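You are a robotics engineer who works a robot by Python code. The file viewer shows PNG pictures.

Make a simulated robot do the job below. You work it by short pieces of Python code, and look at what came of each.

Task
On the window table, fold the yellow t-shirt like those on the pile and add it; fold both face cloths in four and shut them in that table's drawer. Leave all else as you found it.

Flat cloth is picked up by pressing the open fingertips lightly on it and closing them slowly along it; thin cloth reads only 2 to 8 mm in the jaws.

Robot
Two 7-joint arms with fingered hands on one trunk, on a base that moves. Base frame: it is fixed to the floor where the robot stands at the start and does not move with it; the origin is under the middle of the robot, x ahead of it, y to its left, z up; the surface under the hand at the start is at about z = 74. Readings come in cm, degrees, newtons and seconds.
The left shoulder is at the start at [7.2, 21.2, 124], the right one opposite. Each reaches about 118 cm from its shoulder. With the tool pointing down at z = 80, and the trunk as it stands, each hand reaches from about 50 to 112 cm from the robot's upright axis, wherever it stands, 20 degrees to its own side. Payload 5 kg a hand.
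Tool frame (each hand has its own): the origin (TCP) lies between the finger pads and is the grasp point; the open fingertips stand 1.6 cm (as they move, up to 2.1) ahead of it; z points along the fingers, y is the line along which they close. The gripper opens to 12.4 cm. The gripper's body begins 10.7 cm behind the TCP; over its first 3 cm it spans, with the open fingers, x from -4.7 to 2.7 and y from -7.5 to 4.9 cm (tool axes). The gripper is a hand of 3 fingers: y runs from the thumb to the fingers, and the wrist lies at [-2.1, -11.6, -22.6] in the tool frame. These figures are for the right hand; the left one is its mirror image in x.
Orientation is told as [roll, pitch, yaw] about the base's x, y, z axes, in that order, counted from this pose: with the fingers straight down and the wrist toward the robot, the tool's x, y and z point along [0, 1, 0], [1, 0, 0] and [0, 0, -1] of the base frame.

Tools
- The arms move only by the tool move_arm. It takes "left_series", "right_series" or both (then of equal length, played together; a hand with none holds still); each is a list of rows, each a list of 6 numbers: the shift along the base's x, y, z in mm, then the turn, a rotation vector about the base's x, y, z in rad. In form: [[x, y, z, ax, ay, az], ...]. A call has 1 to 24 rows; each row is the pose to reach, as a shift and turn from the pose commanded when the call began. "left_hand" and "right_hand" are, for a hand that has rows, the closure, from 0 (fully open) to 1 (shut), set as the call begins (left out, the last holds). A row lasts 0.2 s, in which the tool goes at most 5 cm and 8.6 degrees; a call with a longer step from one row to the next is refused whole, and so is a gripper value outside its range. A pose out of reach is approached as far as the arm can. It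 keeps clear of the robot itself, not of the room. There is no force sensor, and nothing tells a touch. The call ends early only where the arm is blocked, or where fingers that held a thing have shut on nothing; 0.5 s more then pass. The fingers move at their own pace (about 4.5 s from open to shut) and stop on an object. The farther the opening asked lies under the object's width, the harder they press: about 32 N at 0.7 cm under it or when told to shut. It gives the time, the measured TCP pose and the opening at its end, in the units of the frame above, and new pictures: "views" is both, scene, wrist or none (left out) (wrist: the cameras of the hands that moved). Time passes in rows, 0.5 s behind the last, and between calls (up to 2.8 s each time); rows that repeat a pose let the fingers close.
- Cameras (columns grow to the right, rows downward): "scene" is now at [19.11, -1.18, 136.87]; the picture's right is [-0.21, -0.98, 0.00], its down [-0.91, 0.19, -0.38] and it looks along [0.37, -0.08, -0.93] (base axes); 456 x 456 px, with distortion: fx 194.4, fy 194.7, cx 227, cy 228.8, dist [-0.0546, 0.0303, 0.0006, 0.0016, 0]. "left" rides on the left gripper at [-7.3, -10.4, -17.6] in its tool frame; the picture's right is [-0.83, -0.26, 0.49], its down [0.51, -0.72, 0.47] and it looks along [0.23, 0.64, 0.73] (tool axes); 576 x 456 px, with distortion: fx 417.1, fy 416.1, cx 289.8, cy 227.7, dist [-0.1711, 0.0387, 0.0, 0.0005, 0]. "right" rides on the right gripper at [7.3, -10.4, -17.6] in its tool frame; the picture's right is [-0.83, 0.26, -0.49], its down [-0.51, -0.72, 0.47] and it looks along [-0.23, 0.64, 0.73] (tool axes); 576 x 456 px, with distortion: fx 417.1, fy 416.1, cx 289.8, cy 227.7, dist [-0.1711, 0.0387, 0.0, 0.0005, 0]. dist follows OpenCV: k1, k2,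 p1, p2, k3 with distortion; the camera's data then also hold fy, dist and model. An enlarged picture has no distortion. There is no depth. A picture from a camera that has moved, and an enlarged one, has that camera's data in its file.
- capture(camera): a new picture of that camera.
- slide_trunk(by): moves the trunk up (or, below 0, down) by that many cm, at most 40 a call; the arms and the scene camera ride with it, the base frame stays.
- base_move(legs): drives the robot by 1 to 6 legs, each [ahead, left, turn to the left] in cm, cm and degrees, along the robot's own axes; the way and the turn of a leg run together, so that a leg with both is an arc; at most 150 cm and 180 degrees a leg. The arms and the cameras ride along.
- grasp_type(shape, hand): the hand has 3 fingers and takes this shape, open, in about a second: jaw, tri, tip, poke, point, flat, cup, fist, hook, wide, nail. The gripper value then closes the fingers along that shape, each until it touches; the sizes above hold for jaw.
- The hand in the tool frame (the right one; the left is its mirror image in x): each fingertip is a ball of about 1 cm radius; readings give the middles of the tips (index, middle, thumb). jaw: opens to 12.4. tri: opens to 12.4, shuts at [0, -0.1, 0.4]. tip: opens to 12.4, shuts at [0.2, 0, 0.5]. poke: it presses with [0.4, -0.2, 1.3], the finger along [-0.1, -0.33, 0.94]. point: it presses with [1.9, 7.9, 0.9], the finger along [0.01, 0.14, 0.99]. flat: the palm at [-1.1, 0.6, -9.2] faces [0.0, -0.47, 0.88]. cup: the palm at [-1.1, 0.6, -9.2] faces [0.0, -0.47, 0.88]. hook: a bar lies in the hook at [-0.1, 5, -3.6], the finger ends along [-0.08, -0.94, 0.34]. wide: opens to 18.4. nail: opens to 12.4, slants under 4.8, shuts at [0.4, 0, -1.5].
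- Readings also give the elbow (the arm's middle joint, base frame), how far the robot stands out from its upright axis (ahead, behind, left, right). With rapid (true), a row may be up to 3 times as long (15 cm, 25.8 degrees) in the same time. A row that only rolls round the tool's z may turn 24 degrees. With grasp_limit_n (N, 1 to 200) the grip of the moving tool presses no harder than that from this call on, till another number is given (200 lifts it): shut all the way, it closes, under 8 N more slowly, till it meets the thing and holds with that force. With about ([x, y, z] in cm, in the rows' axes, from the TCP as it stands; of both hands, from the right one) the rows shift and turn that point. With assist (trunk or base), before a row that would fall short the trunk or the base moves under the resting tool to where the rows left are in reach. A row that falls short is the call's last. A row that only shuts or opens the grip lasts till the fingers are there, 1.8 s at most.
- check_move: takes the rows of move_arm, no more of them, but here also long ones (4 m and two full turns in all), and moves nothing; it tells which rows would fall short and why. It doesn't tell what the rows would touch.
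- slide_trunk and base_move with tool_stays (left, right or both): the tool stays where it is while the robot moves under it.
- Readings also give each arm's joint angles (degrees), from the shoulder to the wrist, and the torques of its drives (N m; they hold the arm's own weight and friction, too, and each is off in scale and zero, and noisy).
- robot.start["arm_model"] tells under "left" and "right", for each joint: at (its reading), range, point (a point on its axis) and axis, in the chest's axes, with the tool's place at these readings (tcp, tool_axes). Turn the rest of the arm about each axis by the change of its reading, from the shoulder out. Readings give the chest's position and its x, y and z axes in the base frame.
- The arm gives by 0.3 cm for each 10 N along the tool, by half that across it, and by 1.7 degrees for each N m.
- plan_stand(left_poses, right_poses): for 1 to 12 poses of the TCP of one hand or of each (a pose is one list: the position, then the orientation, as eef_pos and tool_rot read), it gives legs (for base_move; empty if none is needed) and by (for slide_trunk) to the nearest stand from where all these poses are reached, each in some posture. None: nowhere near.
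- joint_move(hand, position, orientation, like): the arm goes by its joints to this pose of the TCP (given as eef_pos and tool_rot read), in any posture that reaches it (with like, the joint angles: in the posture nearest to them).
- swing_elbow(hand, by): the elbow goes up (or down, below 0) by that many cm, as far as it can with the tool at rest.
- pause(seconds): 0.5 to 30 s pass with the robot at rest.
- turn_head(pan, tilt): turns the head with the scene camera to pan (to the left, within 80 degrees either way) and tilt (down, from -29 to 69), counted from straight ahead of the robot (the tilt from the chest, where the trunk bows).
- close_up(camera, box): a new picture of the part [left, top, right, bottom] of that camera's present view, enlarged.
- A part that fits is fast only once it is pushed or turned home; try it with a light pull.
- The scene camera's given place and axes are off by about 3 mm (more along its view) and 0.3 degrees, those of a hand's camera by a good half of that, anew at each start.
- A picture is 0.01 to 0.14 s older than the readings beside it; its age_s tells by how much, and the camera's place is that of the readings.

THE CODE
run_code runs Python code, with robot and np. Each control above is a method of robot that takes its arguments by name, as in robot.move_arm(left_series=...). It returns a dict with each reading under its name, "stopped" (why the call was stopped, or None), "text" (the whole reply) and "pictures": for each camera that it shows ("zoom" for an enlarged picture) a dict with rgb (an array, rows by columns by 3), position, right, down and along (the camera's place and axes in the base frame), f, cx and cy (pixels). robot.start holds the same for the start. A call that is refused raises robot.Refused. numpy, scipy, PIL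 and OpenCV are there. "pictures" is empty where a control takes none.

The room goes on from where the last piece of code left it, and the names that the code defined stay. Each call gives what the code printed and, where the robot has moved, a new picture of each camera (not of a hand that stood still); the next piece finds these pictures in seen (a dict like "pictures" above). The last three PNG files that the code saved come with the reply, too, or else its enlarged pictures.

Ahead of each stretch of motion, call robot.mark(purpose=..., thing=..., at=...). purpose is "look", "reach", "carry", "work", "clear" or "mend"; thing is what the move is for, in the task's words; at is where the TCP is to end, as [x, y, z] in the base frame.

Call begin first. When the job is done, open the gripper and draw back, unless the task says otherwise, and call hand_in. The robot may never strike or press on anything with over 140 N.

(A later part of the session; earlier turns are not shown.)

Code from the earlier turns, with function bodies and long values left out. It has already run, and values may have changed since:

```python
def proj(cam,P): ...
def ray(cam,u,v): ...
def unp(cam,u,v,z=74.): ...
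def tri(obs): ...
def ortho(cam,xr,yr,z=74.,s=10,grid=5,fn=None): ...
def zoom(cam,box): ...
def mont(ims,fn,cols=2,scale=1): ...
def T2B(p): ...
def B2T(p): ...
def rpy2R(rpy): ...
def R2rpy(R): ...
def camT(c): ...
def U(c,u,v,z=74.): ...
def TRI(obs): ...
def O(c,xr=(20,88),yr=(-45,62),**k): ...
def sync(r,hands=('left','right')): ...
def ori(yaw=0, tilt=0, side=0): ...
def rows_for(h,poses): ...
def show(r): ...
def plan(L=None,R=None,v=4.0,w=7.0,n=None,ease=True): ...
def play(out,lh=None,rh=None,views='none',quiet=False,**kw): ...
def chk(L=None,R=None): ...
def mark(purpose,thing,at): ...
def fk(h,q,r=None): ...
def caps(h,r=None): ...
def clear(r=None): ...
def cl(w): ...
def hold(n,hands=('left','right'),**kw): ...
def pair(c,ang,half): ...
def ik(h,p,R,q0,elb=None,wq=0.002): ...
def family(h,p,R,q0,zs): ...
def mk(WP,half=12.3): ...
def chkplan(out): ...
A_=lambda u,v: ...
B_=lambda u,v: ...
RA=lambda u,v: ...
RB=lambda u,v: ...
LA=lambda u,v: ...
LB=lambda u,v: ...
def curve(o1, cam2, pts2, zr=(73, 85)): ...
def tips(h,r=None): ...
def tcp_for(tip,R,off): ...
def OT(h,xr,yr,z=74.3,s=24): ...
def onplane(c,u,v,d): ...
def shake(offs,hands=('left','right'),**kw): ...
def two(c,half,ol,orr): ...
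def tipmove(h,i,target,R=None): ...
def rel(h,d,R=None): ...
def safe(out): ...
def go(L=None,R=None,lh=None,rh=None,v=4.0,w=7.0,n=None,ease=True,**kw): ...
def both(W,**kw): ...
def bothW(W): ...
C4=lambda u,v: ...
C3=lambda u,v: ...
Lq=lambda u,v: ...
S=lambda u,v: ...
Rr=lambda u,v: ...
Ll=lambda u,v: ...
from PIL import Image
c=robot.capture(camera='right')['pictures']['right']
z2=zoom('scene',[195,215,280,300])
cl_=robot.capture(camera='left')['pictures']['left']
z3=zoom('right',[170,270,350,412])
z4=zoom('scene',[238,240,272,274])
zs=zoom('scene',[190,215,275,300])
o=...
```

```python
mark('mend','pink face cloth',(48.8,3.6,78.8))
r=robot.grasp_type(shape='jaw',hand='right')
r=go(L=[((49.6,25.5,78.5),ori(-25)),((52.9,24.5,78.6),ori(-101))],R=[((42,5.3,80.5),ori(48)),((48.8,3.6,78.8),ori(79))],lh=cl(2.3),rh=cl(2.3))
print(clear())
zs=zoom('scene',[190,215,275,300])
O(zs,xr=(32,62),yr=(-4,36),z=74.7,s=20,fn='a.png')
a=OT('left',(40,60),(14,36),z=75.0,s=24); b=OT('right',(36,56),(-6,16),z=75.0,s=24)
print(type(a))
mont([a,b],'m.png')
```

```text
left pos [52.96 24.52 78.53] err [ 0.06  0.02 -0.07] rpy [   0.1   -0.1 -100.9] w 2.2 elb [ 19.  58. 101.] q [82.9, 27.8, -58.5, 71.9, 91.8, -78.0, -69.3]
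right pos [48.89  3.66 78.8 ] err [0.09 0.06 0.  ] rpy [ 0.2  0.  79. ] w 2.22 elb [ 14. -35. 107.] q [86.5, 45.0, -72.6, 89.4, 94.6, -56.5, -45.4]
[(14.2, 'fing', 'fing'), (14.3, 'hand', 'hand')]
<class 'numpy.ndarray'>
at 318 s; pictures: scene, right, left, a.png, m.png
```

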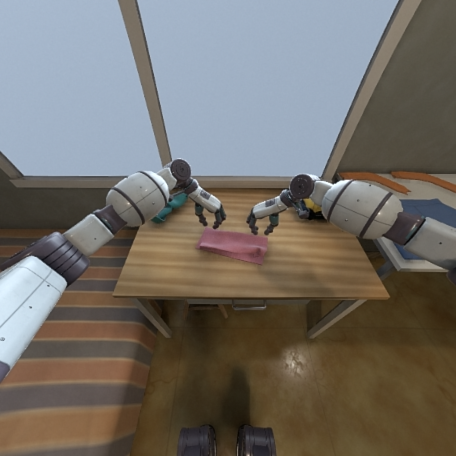

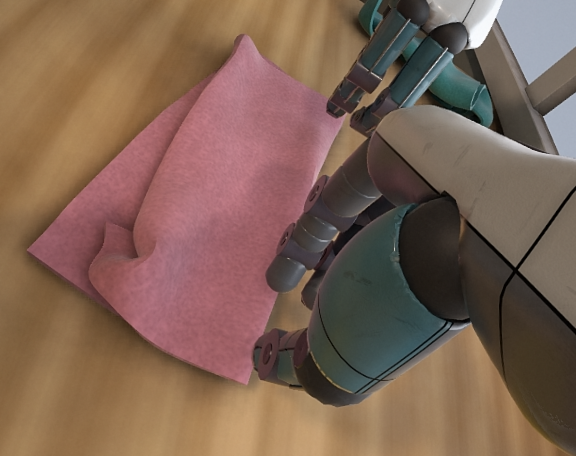

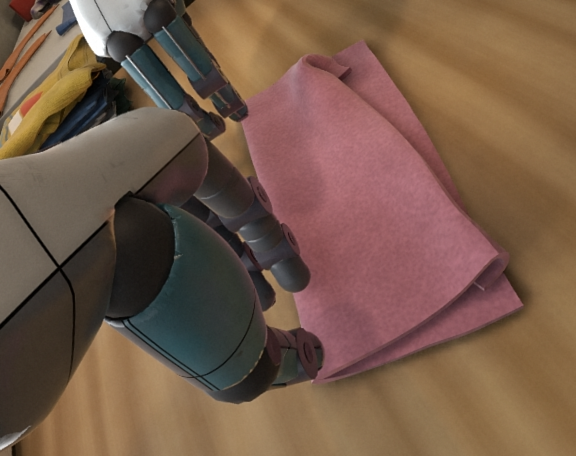

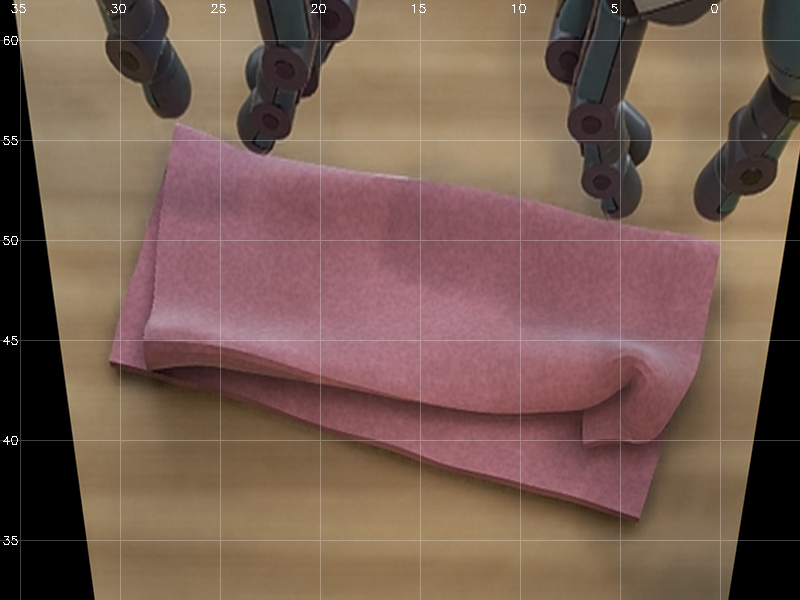

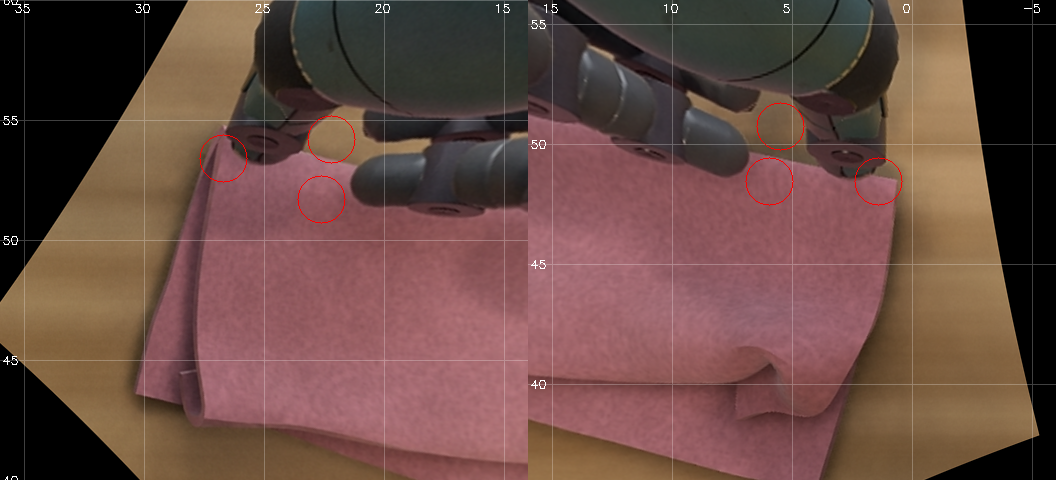

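```python
mark('mend','pink face cloth',(48.3,4.2,76.0))
r=go(L=[((52.6,23.8,77.0),None),((52.6,23.8,75.8),None)],R=[((48.3,4.3,77.2),None),((48.3,4.3,76.0),None)],v=1.0)
a=OT('left',(40,60),(14,36),z=75.0,s=24); b=OT('right',(36,56),(-6,16),z=75.0,s=24)
mont([a,b],'m.png')
print(tips('left'),tips('right'))
```

```text
left pos [52.66 23.8  75.89] err [0.06 0.   0.09] rpy [   0.1   -0.1 -100.9] w 2.2 elb [ 19.  57. 100.] q [82.0, 27.0, -59.8, 70.5, 91.6, -76.0, -70.5]
right pos [48.36  4.32 76.12] err [0.06 0.02 0.12] rpy [ 0.2 -0.1 78.9] w 2.22 elb [ 14. -35. 105.] q [84.6, 44.1, -72.9, 88.6, 93.3, -54.8, -45.9]
[[51.42 21.9  75.37]
 [53.87 21.46 75.31]
 [53.09 25.97 75.55]] [[48.    6.52 75.6 ]
 [50.2   6.15 75.59]
 [47.88  2.05 75.72]]
at 320 s; pictures: scene, right, left, m.png
```

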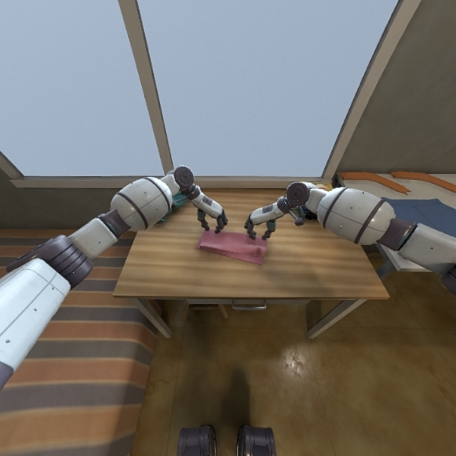

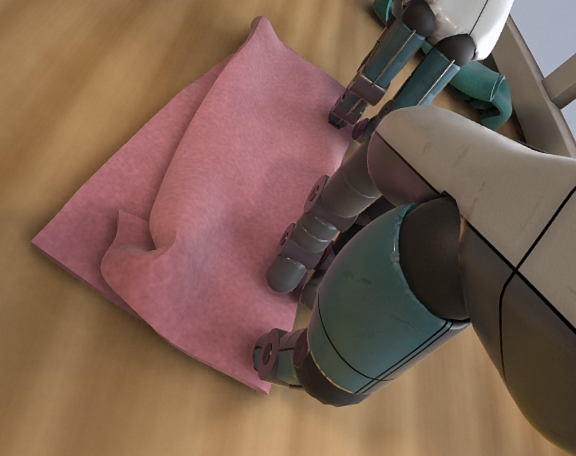

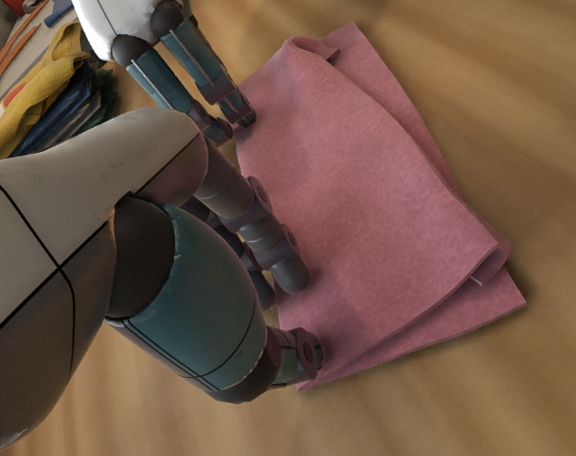

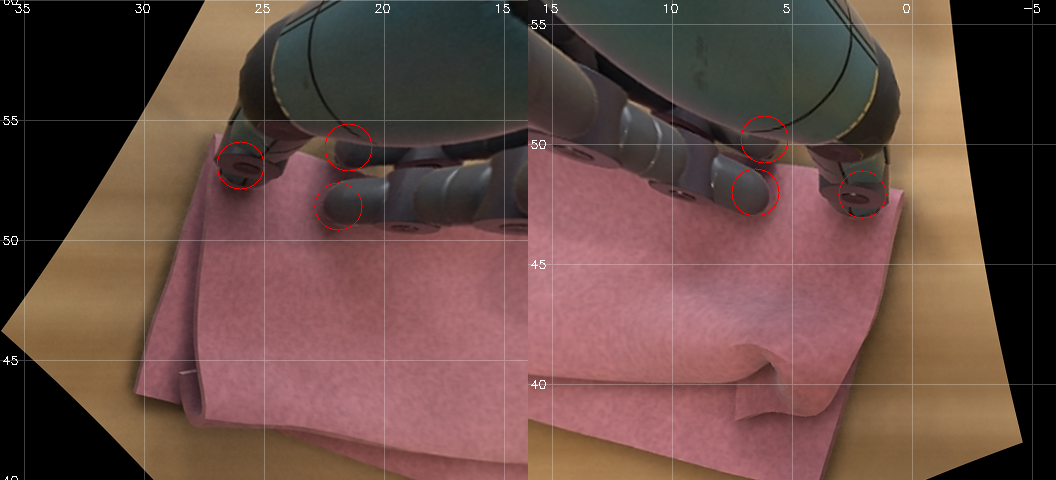

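```python
r=go(L=[((52.6,23.8,75.65),None)],R=[((48.3,4.3,75.85),None)],n=7,lh=1.0,rh=1.0)
print(tips('left'),tips('right'))
a=robot.capture(camera='left')['pictures']['left']['rgb']; b=robot.capture(camera='right')['pictures']['right']['rgb']
zs=zoom('scene',[190,215,275,300])
mont([a,b,zs['rgb']],'m.png',cols=3)
```

```text
left pos [52.6  23.75 75.88] err [ 0.   -0.05  0.23] rpy [   0.1   -0.2 -100.9] w 0.0 elb [ 19.  57. 100.] q [81.9, 27.0, -59.8, 70.6, 91.6, -76.0, -70.5]
right pos [48.33  4.38 76.05] err [0.03 0.08 0.2 ] rpy [ 0.2 -0.1 78.9] w 0.0 elb [ 14. -35. 105.] q [84.5, 44.1, -72.9, 88.6, 93.3, -54.8, -45.8]
[[51.67 22.52 75.4 ]
 [54.39 23.32 75.58]
 [52.95 23.95 75.54]] [[47.74  5.21 75.5 ]
 [49.88  4.45 75.74]
 [48.38  4.1  75.89]]
at 323 s; pictures: scene, right, left, m.png
```

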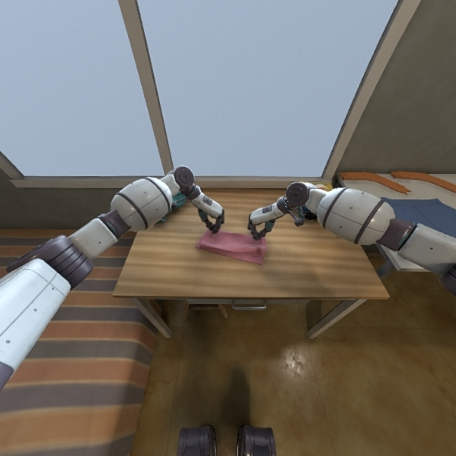

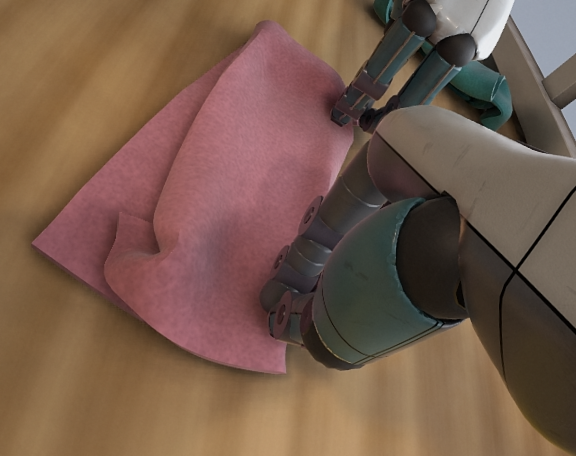

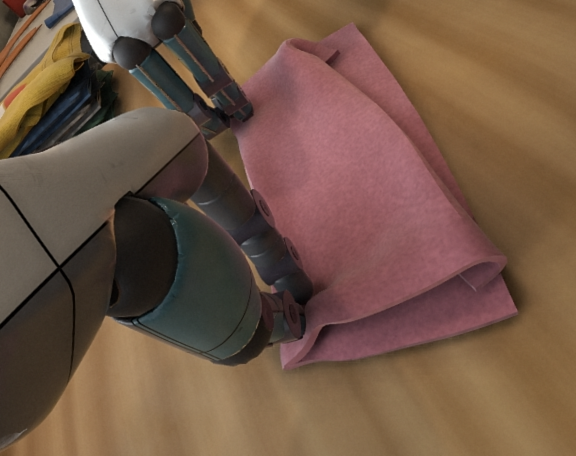

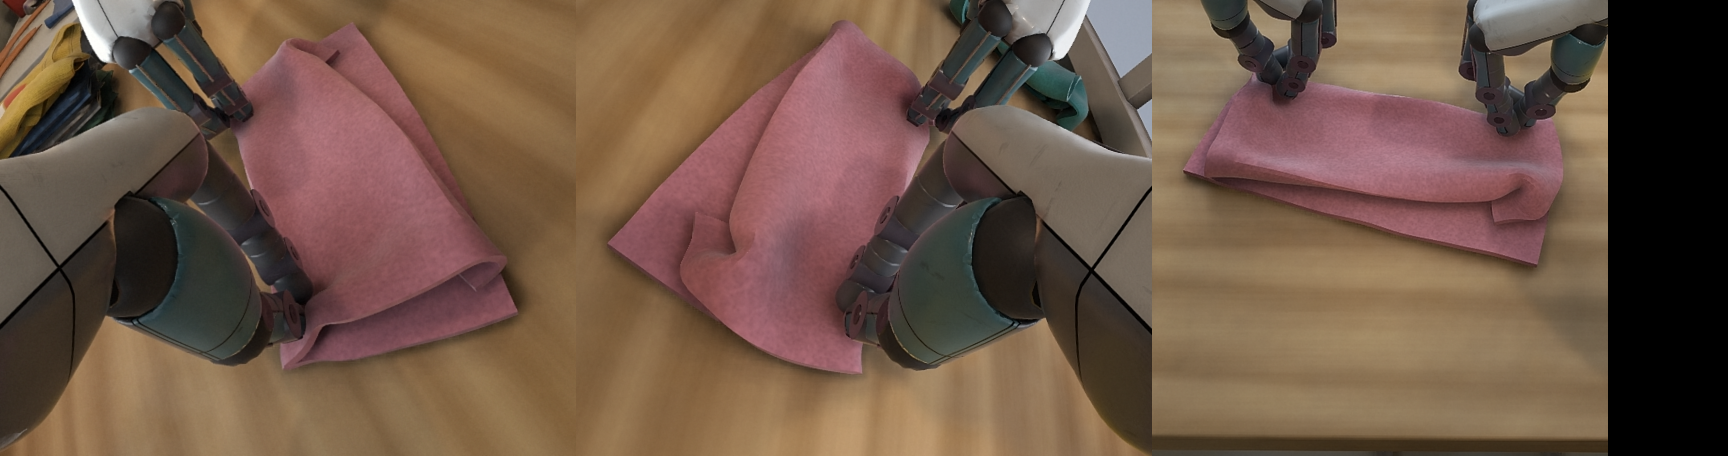

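```python
mark('mend','pink face cloth',(47.0,4.5,80.5))
r=go(L=[((51.3,24.1,80.3),None)],R=[((47.0,4.5,80.5),None)],v=1.5)
a=robot.capture(camera='left')['pictures']['left']['rgb']; b=robot.capture(camera='right')['pictures']['right']['rgb']
zs=zoom('scene',[190,215,275,300])
mont([a,b,zs['rgb']],'m.png',cols=3)
```

```text
left pos [51.36 24.15 80.25] err [ 0.06  0.05 -0.05] rpy [   0.1    0.  -100.8] w 0.0 elb [ 19.  59. 101.] q [82.9, 29.6, -58.6, 76.7, 91.9, -78.0, -65.9]
right pos [47.09  4.51 80.42] err [ 0.09  0.01 -0.08] rpy [ 0.   0.  78.9] w 0.0 elb [ 14. -36. 107.] q [87.0, 46.5, -72.7, 94.0, 92.9, -56.4, -41.4]
at 325 s; pictures: scene, right, left, m.png
```

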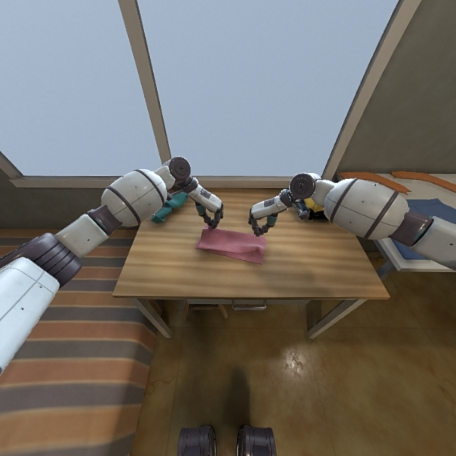

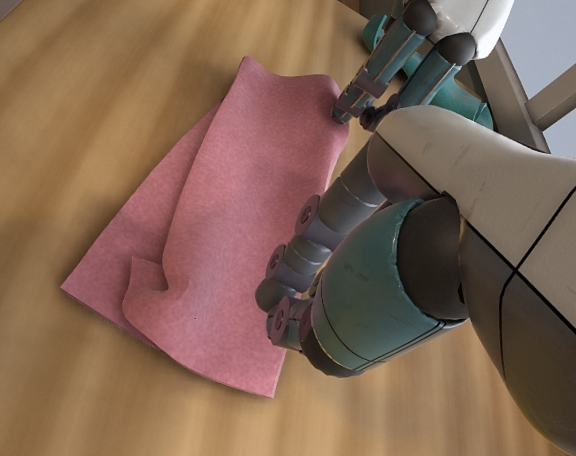

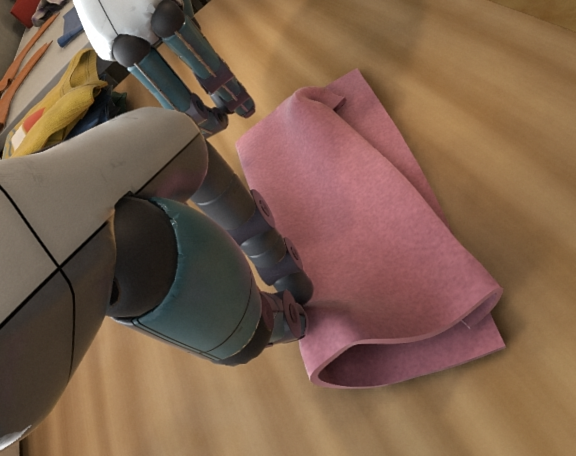

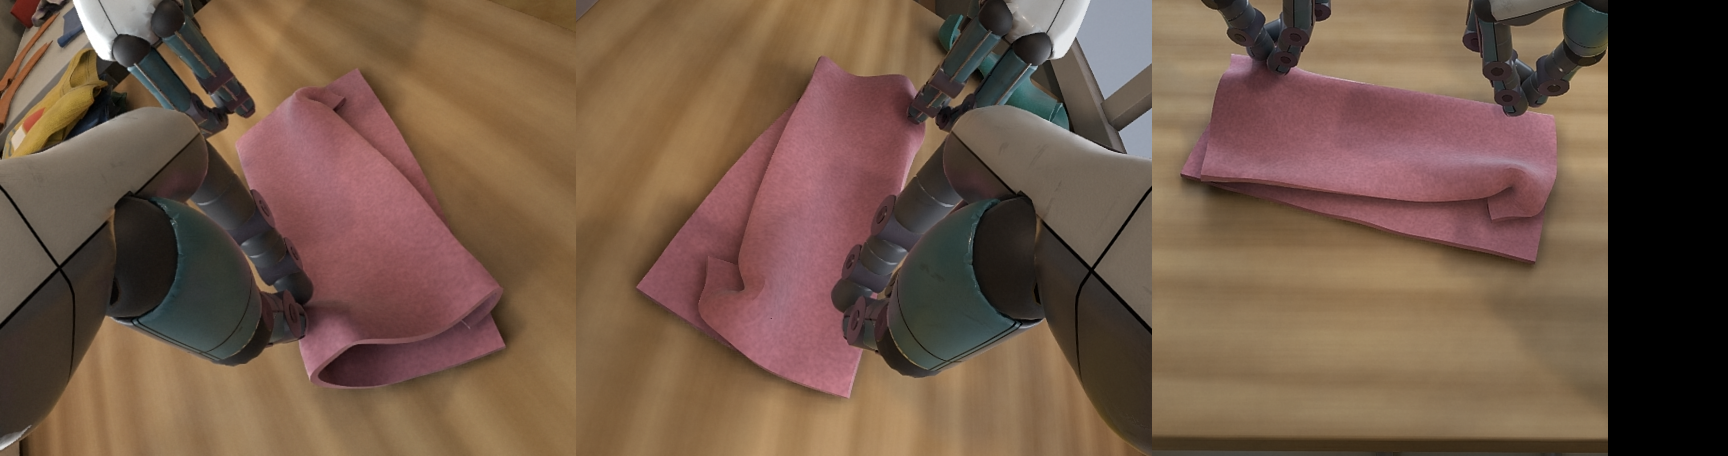

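```python
b=OT('right',(34,56),(-6,20),z=74.9,s=28)
Image.fromarray(b).save('b.png')
O(zs,xr=(32,62),yr=(-4,36),z=74.9,s=20,fn='a.png')
print(tips('right'))
```

```text
[[46.23  5.38 79.89]
 [48.79  4.66 80.01]
 [47.11  4.01 80.19]]
at 325 s; pictures: b.png, a.png
```

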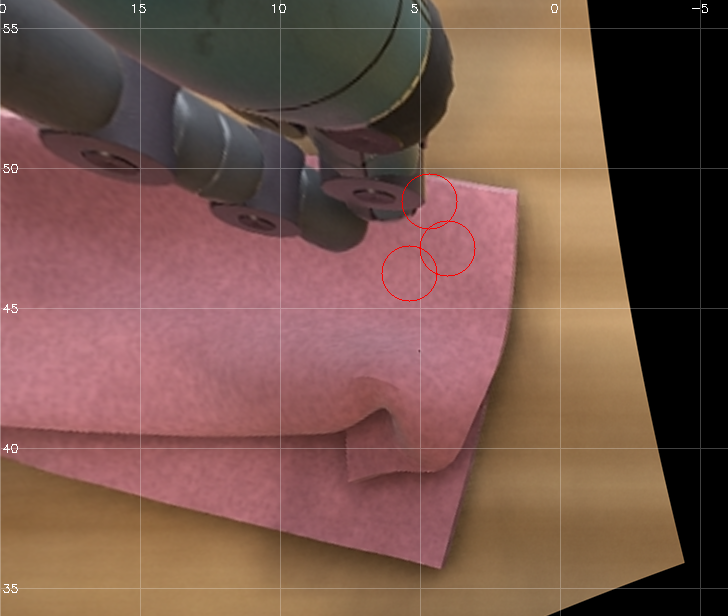

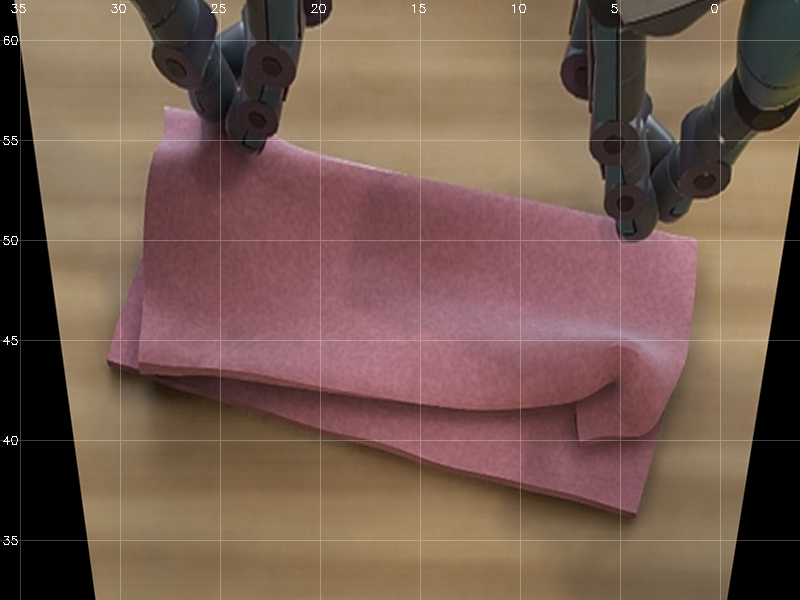

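```python
mark('mend','pink face cloth',(48.9,5.5,75.7))
r=go(R=[((48.9,5.5,78.0),None)],n=7,rh=cl(3.6))
r=go(R=[((48.9,5.5,75.7),None)],v=1.0)
print(tips('right'))
b0=robot.capture(camera='right')['pictures']['right']['rgb']
r=hold(9,hands=('right',),rh=1.0)
print(tips('right'))
b=robot.capture(camera='right')['pictures']['right']['rgb']
zs=zoom('scene',[235,225,275,265])
mont([b0,b,zs['rgb']],'m.png',cols=3)
```

```text
left pos [51.35 24.13 80.23] err [ 0.05  0.03 -0.07] rpy [   0.1    0.  -100.8] w 0.0 elb [ 19.  59. 101.] q [82.9, 29.5, -58.6, 76.7, 91.9, -78.0, -65.9]
right pos [48.89  5.52 77.93] err [-0.01  0.02 -0.07] rpy [ 0.1  0.  78.9] w 3.51 elb [ 15. -34. 106.] q [86.1, 43.4, -72.8, 89.2, 92.7, -55.9, -43.8]
left pos [51.3  24.15 80.24] err [ 0.    0.05 -0.06] rpy [   0.1    0.  -100.8] w 0.0 elb [ 19.  59. 101.] q [82.8, 29.5, -58.6, 76.7, 91.9, -78.0, -65.9]
right pos [48.97  5.58 76.04] err [0.07 0.08 0.34] rpy [ 0.  -0.3 78.9] w 3.54 elb [ 15. -34. 105.] q [84.6, 42.7, -72.6, 87.7, 92.5, -54.9, -45.4]
[[48.64  8.45 75.6 ]
 [51.04  8.1  75.58]
 [48.38  2.8  75.66]]
left pos [51.32 24.13 80.25] err [ 0.02  0.03 -0.05] rpy [   0.1   -0.1 -100.8] w 0.0 elb [ 19.  59. 101.] q [82.8, 29.5, -58.6, 76.7, 91.9, -78.0, -65.9]
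right pos [48.98  5.57 75.97] err [0.08 0.07 0.27] rpy [ 0.  -0.3 78.9] w 0.0 elb [ 15. -34. 105.] q [84.6, 42.7, -72.6, 87.7, 92.5, -54.8, -45.4]
[[48.59  7.47 75.52]
 [50.4   5.02 75.92]
 [49.01  5.57 75.86]]
at 332 s; pictures: scene, right, m.png
```

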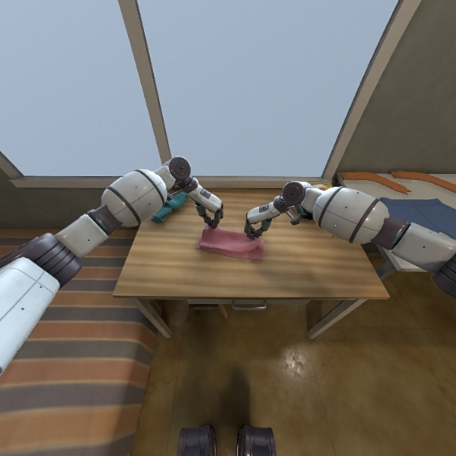

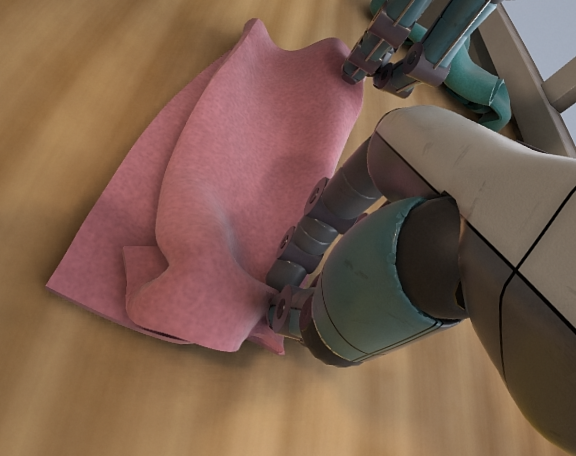

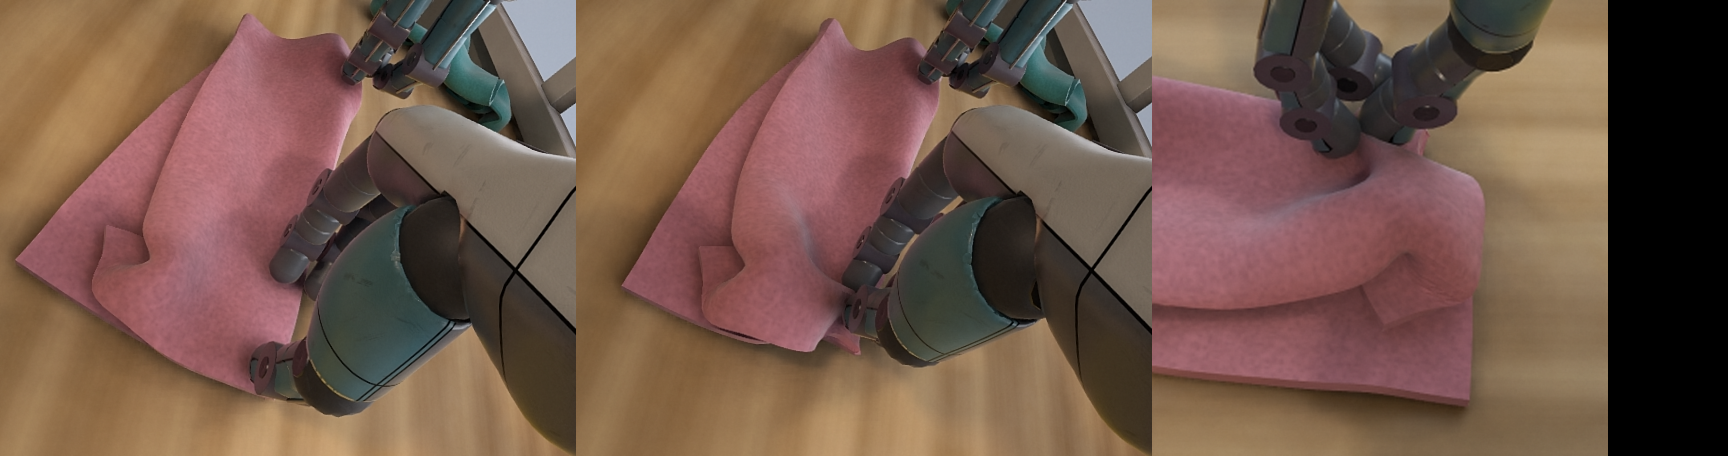

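```python
mark('mend','pink face cloth',(46.5,5.8,83.0))
r=go(L=[((50.8,24.1,80.6),None),((49.3,24.0,82.8),ori(-98))],R=[((48.0,5.6,79.8),None),((46.8,5.8,83.0),ori(82))],v=1.5)
a=robot.capture(camera='left')['pictures']['left']['rgb']; b=robot.capture(camera='right')['pictures']['right']['rgb']
zs=zoom('scene',[190,205,275,290])
mont([a,b,zs['rgb']],'m.png',cols=3)
```

```text
left pos [49.34 24.05 82.71] err [ 0.04  0.05 -0.09] rpy [ -0.3   0.1 -98.1] w 0.0 elb [ 18.  61. 102.] q [83.0, 32.3, -58.8, 83.1, 91.8, -76.9, -59.2]
right pos [46.79  5.8  82.93] err [-0.01  0.   -0.07] rpy [ 0.   0.1 82. ] w 0.0 elb [ 15. -36. 108.] q [89.1, 45.8, -72.7, 94.8, 94.5, -58.9, -42.3]
at 334 s; pictures: scene, right, left, m.png
```

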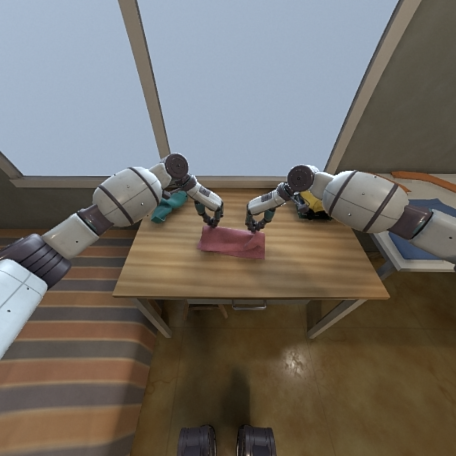

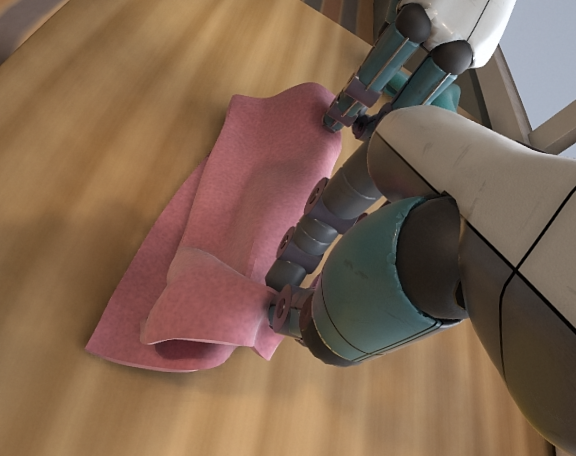

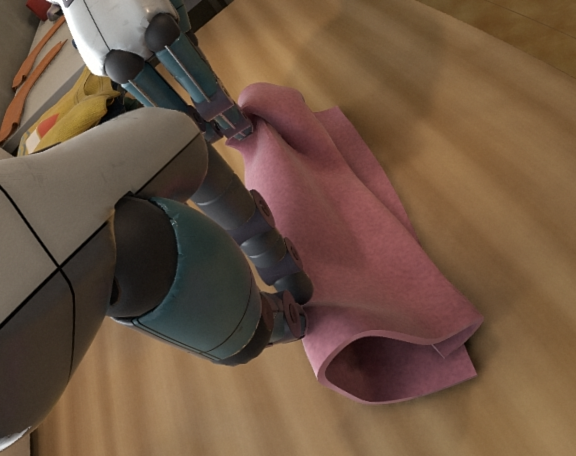

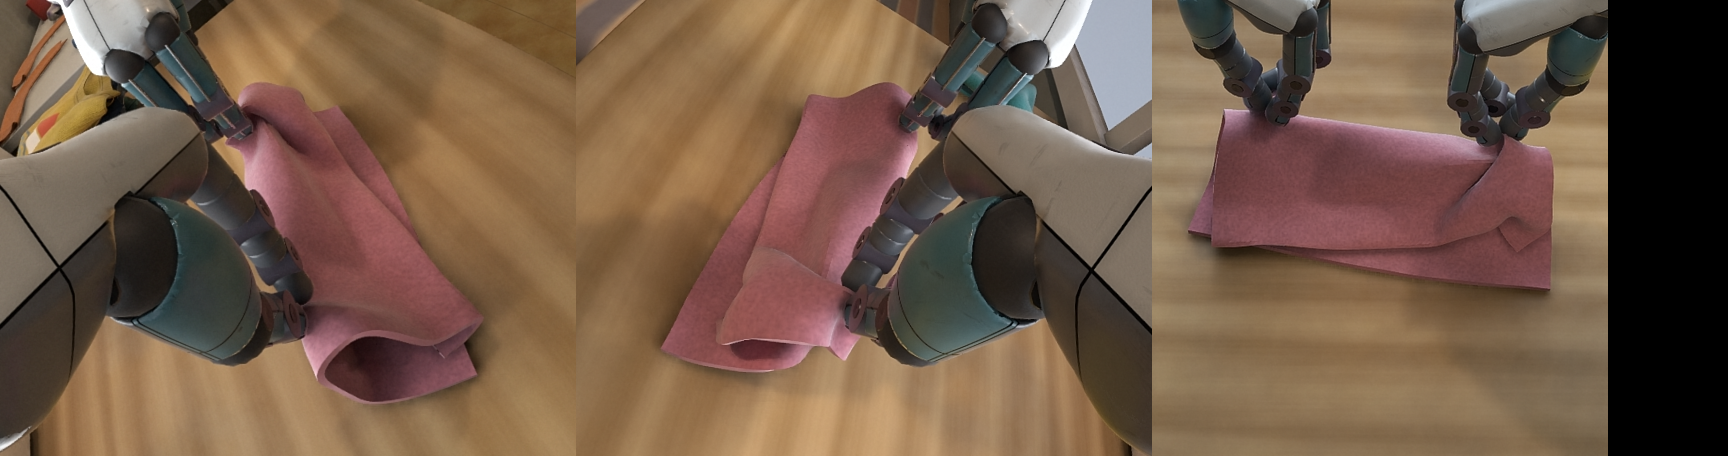

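```python
mark('mend','pink face cloth',(44,5.8,92.0))
r=go(L=[((44,24.0,91.8),ori(-90))],R=[((44,5.8,92.0),ori(90))],v=2.5)
a=robot.capture(camera='left')['pictures']['left']['rgb']; b=robot.capture(camera='right')['pictures']['right']['rgb']
zs=zoom('scene',[185,195,280,290])
mont([a,b,zs['rgb']],'m.png',cols=3)
```

```text
left pos [44.07 24.   91.71] err [ 0.07  0.   -0.09] rpy [ -0.2   0.1 -90.2] w 0.0 elb [ 16.  66. 104.] q [83.8, 38.6, -55.6, 99.3, 90.1, -76.7, -40.5]
right pos [44.02  5.84 92.  ] err [0.02 0.04 0.  ] rpy [-0.   0.1 90.1] w 0.0 elb [ 15. -37. 111.] q [93.7, 47.6, -69.8, 100.1, 100.3, -67.5, -44.6]
at 336 s; pictures: scene, right, left, m.png
```

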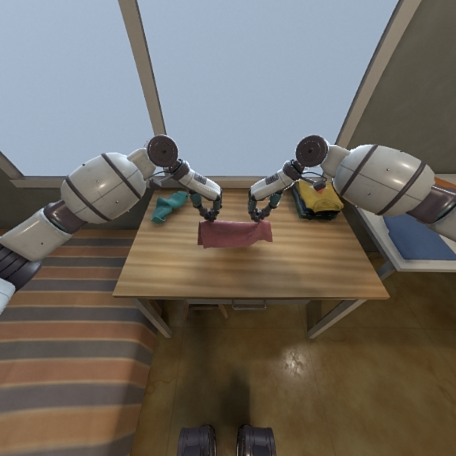

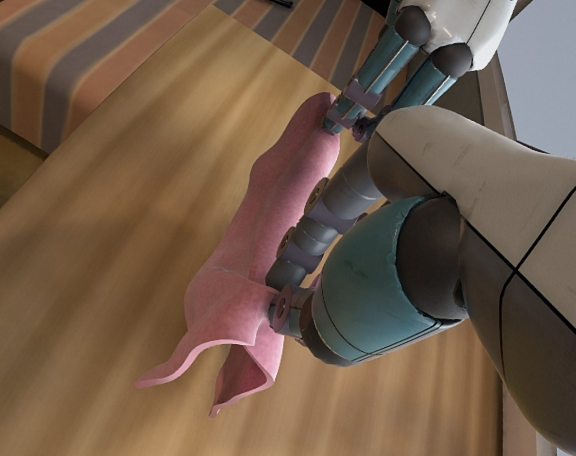

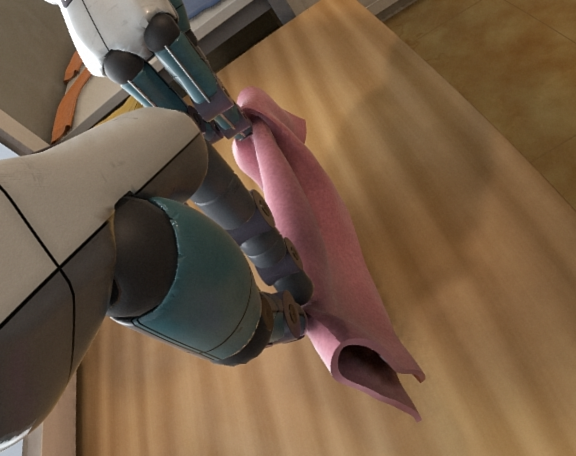

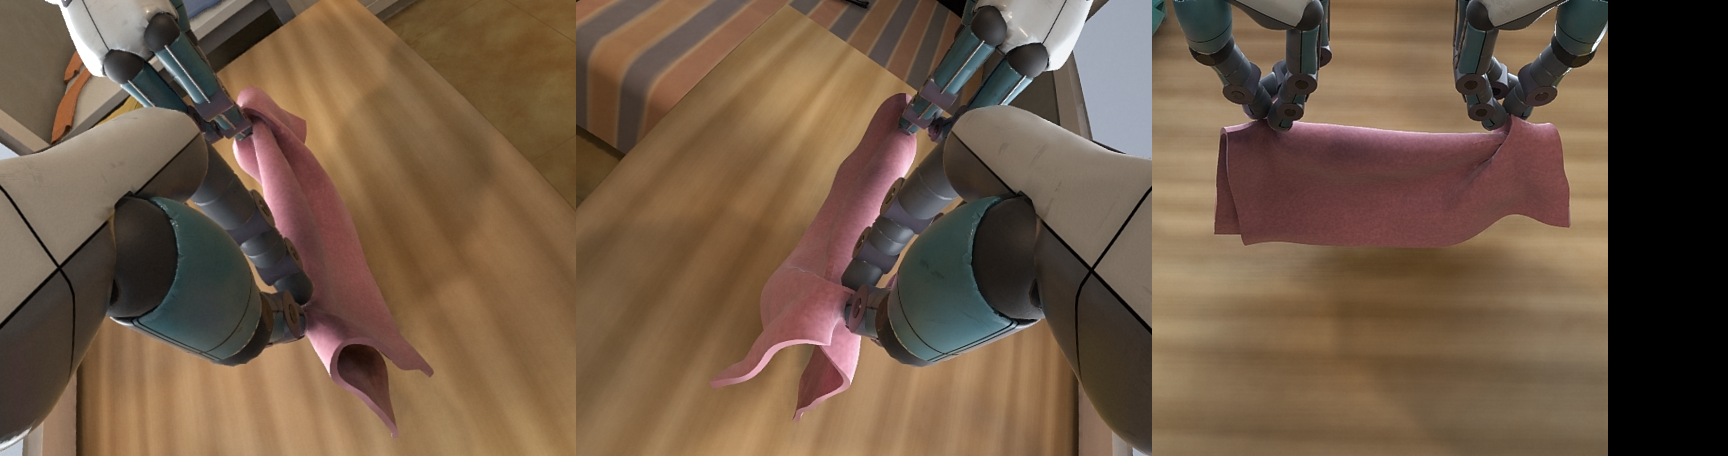

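```python
cL=robot.capture(camera='left')['pictures']['left']; cR=robot.capture(camera='right')['pictures']['right']
print(TRI([(cL,424,378),(zs,91,243)]))
print(TRI([(cL,418,421),(zs,62,234)]))
print(TRI([(cR,136,385),(zs,417,226)]))
print(TRI([(cR,136,385),(cL,305,121)]))
for z in (76,77,78,79): print(z,U(cR,211,414,z),U(cL,418,421,z))
```

```text
(array([40.9 , 26.57, 79.96]), array([0.28, 0.28]))
(array([42.53, 29.01, 79.17]), array([0.1, 0.1]))
(array([39.32,  1.24, 84.5 ]), array([0.14, 0.14]))
(array([39.42,  1.28, 83.81]), array([0.11, 0.11]))
76 [46.5   3.49 76.  ] [43.05 28.54 76.  ]
77 [46.21  3.25 77.  ] [42.87 28.71 77.  ]
78 [45.92  3.01 78.  ] [42.69 28.89 78.  ]
79 [45.63  2.77 79.  ] [42.5  29.07 79.  ]
at 339 s; pictures: none, as the robot has not moved
```

```python
mark('carry','pink face cloth',(29.5,-2,91.0))
o=plan(L=[((32,16.1,90.0),ori(-95)),((44,16.1,76.5),ori(-95))],R=[((30,-2.1,91.0),ori(85)),((42,-2.1,76.5),ori(85))]); chkplan(o)
r=go(L=[((32,16.1,90.0),ori(-95))],R=[((30,-2.1,91.0),ori(85))],v=2.5)
print(clear())
def look3(box):
    global cL,cR,zs
    cL=robot.capture(camera='left')['pictures']['left']; cR=robot.capture(camera='right')['pictures']['right']
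    zs=zoom('scene',box)
    mont([cL['rgb'],cR['rgb'],zs['rgb']],'m.png',cols=3)
look3([205,220,315,330])
```

```text
12 every row is in reach
left pos [32.06 16.1  89.93] err [ 0.06 -0.   -0.07] rpy [ -0.2  -0.1 -94.8] w 0.0 elb [ 15.  65. 102.] q [79.9, 37.5, -59.6, 115.1, 83.4, -73.7, -28.9]
right pos [30.06 -2.06 90.91] err [ 0.06  0.04 -0.09] rpy [ 0.   0.  85.3] w 0.0 elb [  2. -47. 114.] q [86.1, 67.3, -68.1, 122.0, 98.6, -59.6, -38.5]
[(11.2, 'fing', 'fing'), (11.2, 'hand', 'hand')]
at 343 s; pictures: scene, right, left, m.png
```

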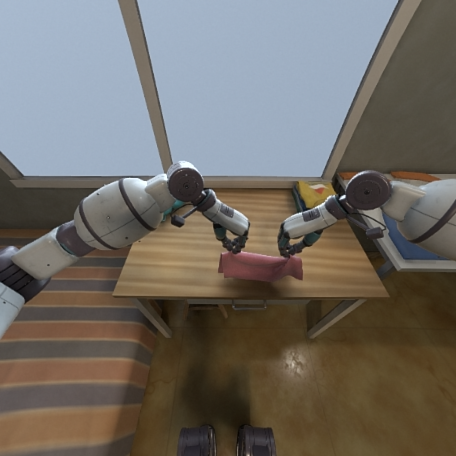

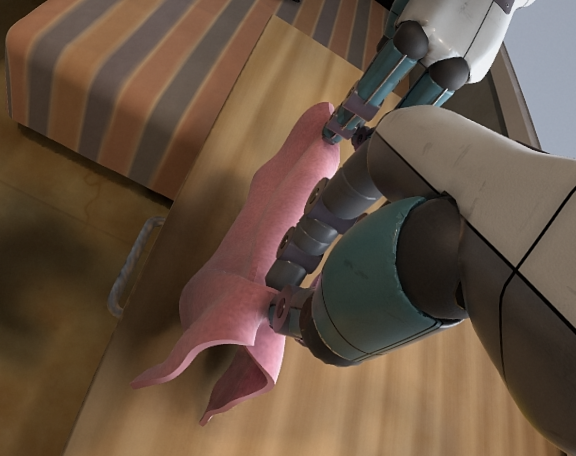

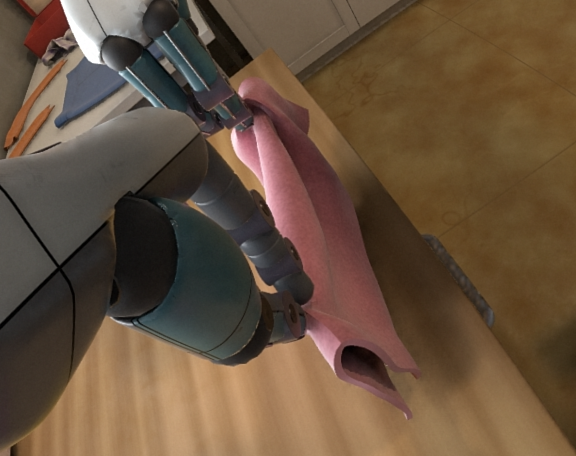

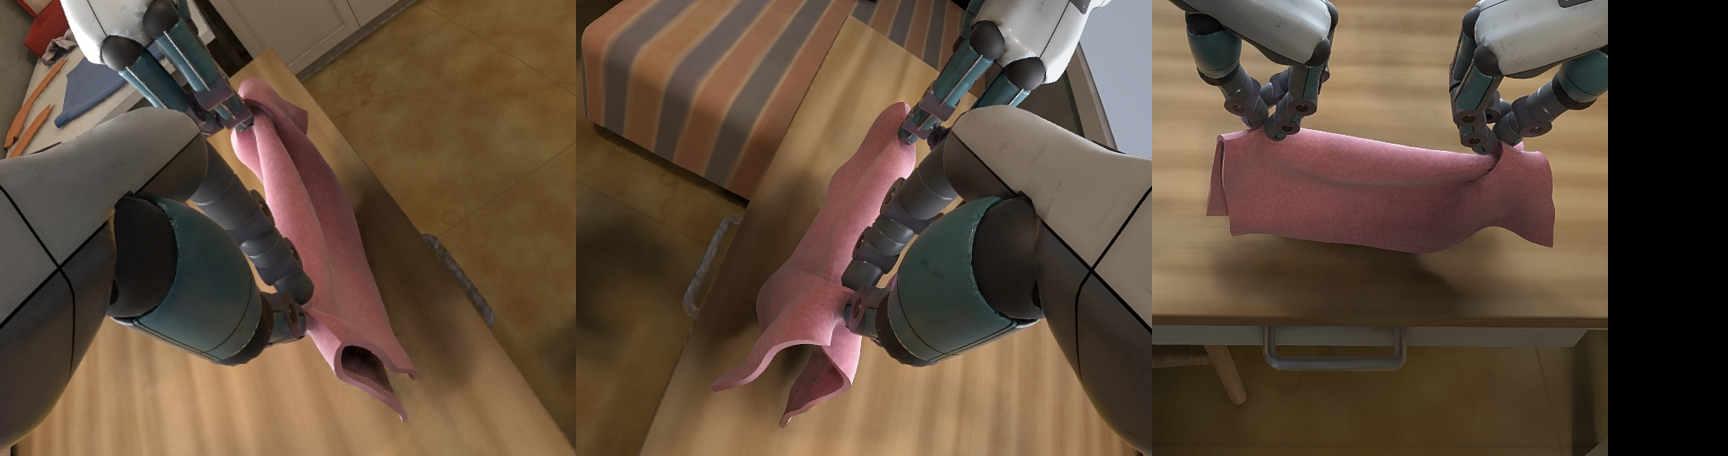

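```python
mark('carry','pink face cloth',(33,-1.3,86.0))
r=go(L=[((34.0,16.9,86.3),ori(-94))],R=[((33.0,-1.3,86.0),ori(86))],v=1.5)
look3([205,220,315,330])
```

```text
left pos [34.08 16.91 86.23] err [ 0.08  0.01 -0.07] rpy [  0.1  -0.  -94.2] w 0.0 elb [ 14.  65. 101.] q [78.5, 37.7, -61.0, 111.3, 82.5, -71.2, -33.0]
right pos [33.01 -1.31 85.98] err [ 0.01 -0.01 -0.02] rpy [ 0.2  0.  85.7] w 0.0 elb [  4. -45. 112.] q [84.7, 63.2, -70.8, 115.8, 97.0, -57.7, -42.3]
at 345 s; pictures: scene, right, left, m.png
```

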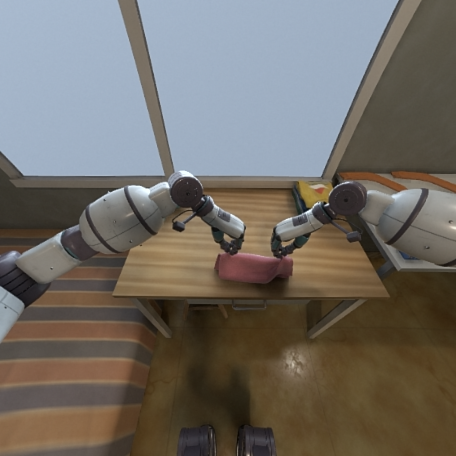

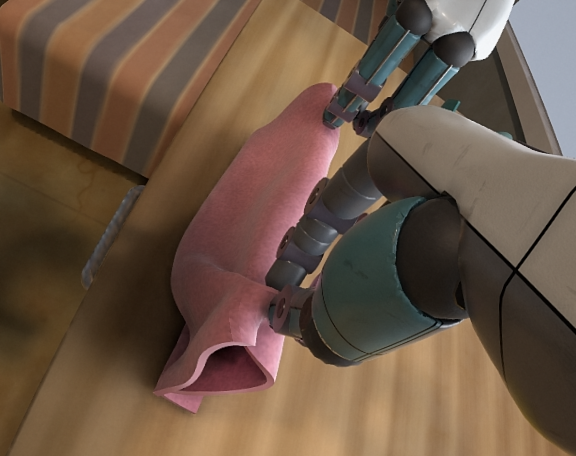

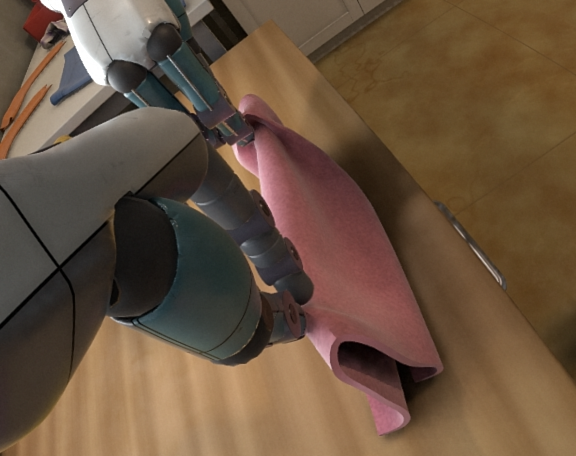

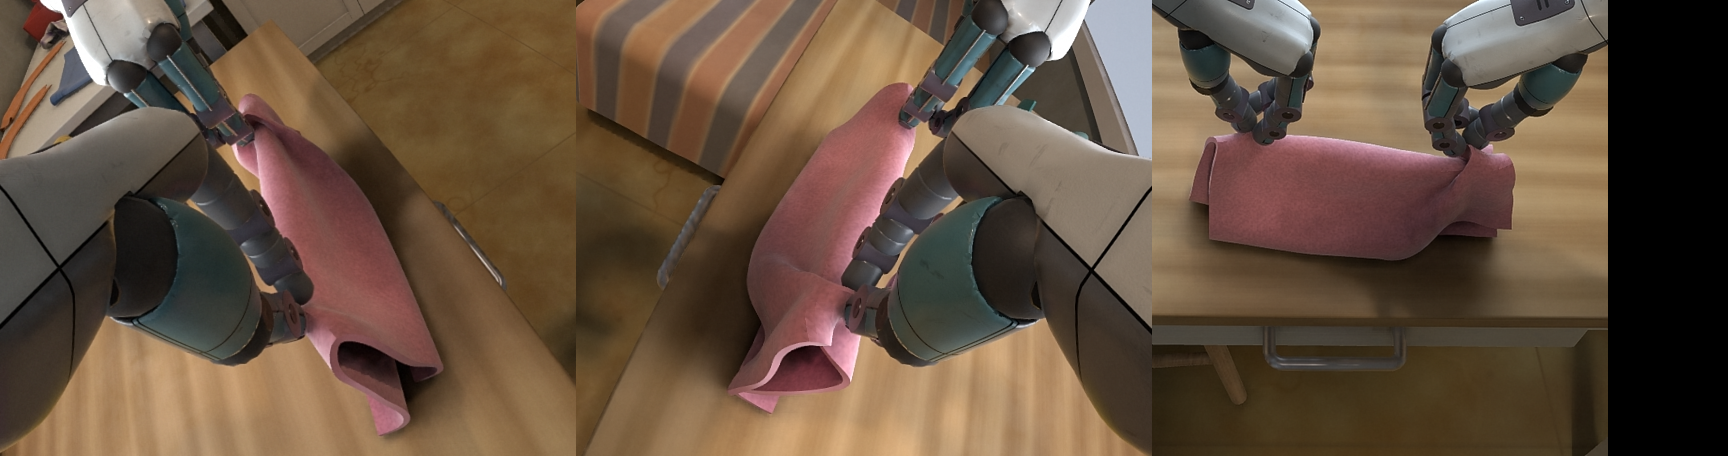

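```python
mark('carry','pink face cloth',(41,-1.0,86.0))
r=go(L=[((38.0,17.1,87.2),ori(-93)),((42.0,17.2,86.3),ori(-92))],R=[((37.0,-1.1,87.0),ori(87)),((41.0,-1.0,86.0),ori(88))],v=2.0)
look3([205,210,305,310])
```

```text
left pos [42.09 17.16 86.27] err [ 0.09 -0.04 -0.03] rpy [  0.2   0.  -92.2] w 0.0 elb [ 17.  62. 101.] q [81.7, 33.5, -59.9, 99.4, 84.6, -72.5, -38.7]
right pos [41.02 -1.03 85.91] err [ 0.02 -0.03 -0.09] rpy [ 0.1  0.  87.9] w 0.0 elb [  9. -41. 110.] q [88.1, 55.6, -70.5, 102.9, 100.9, -62.7, -49.9]
at 347 s; pictures: scene, right, left, m.png
```

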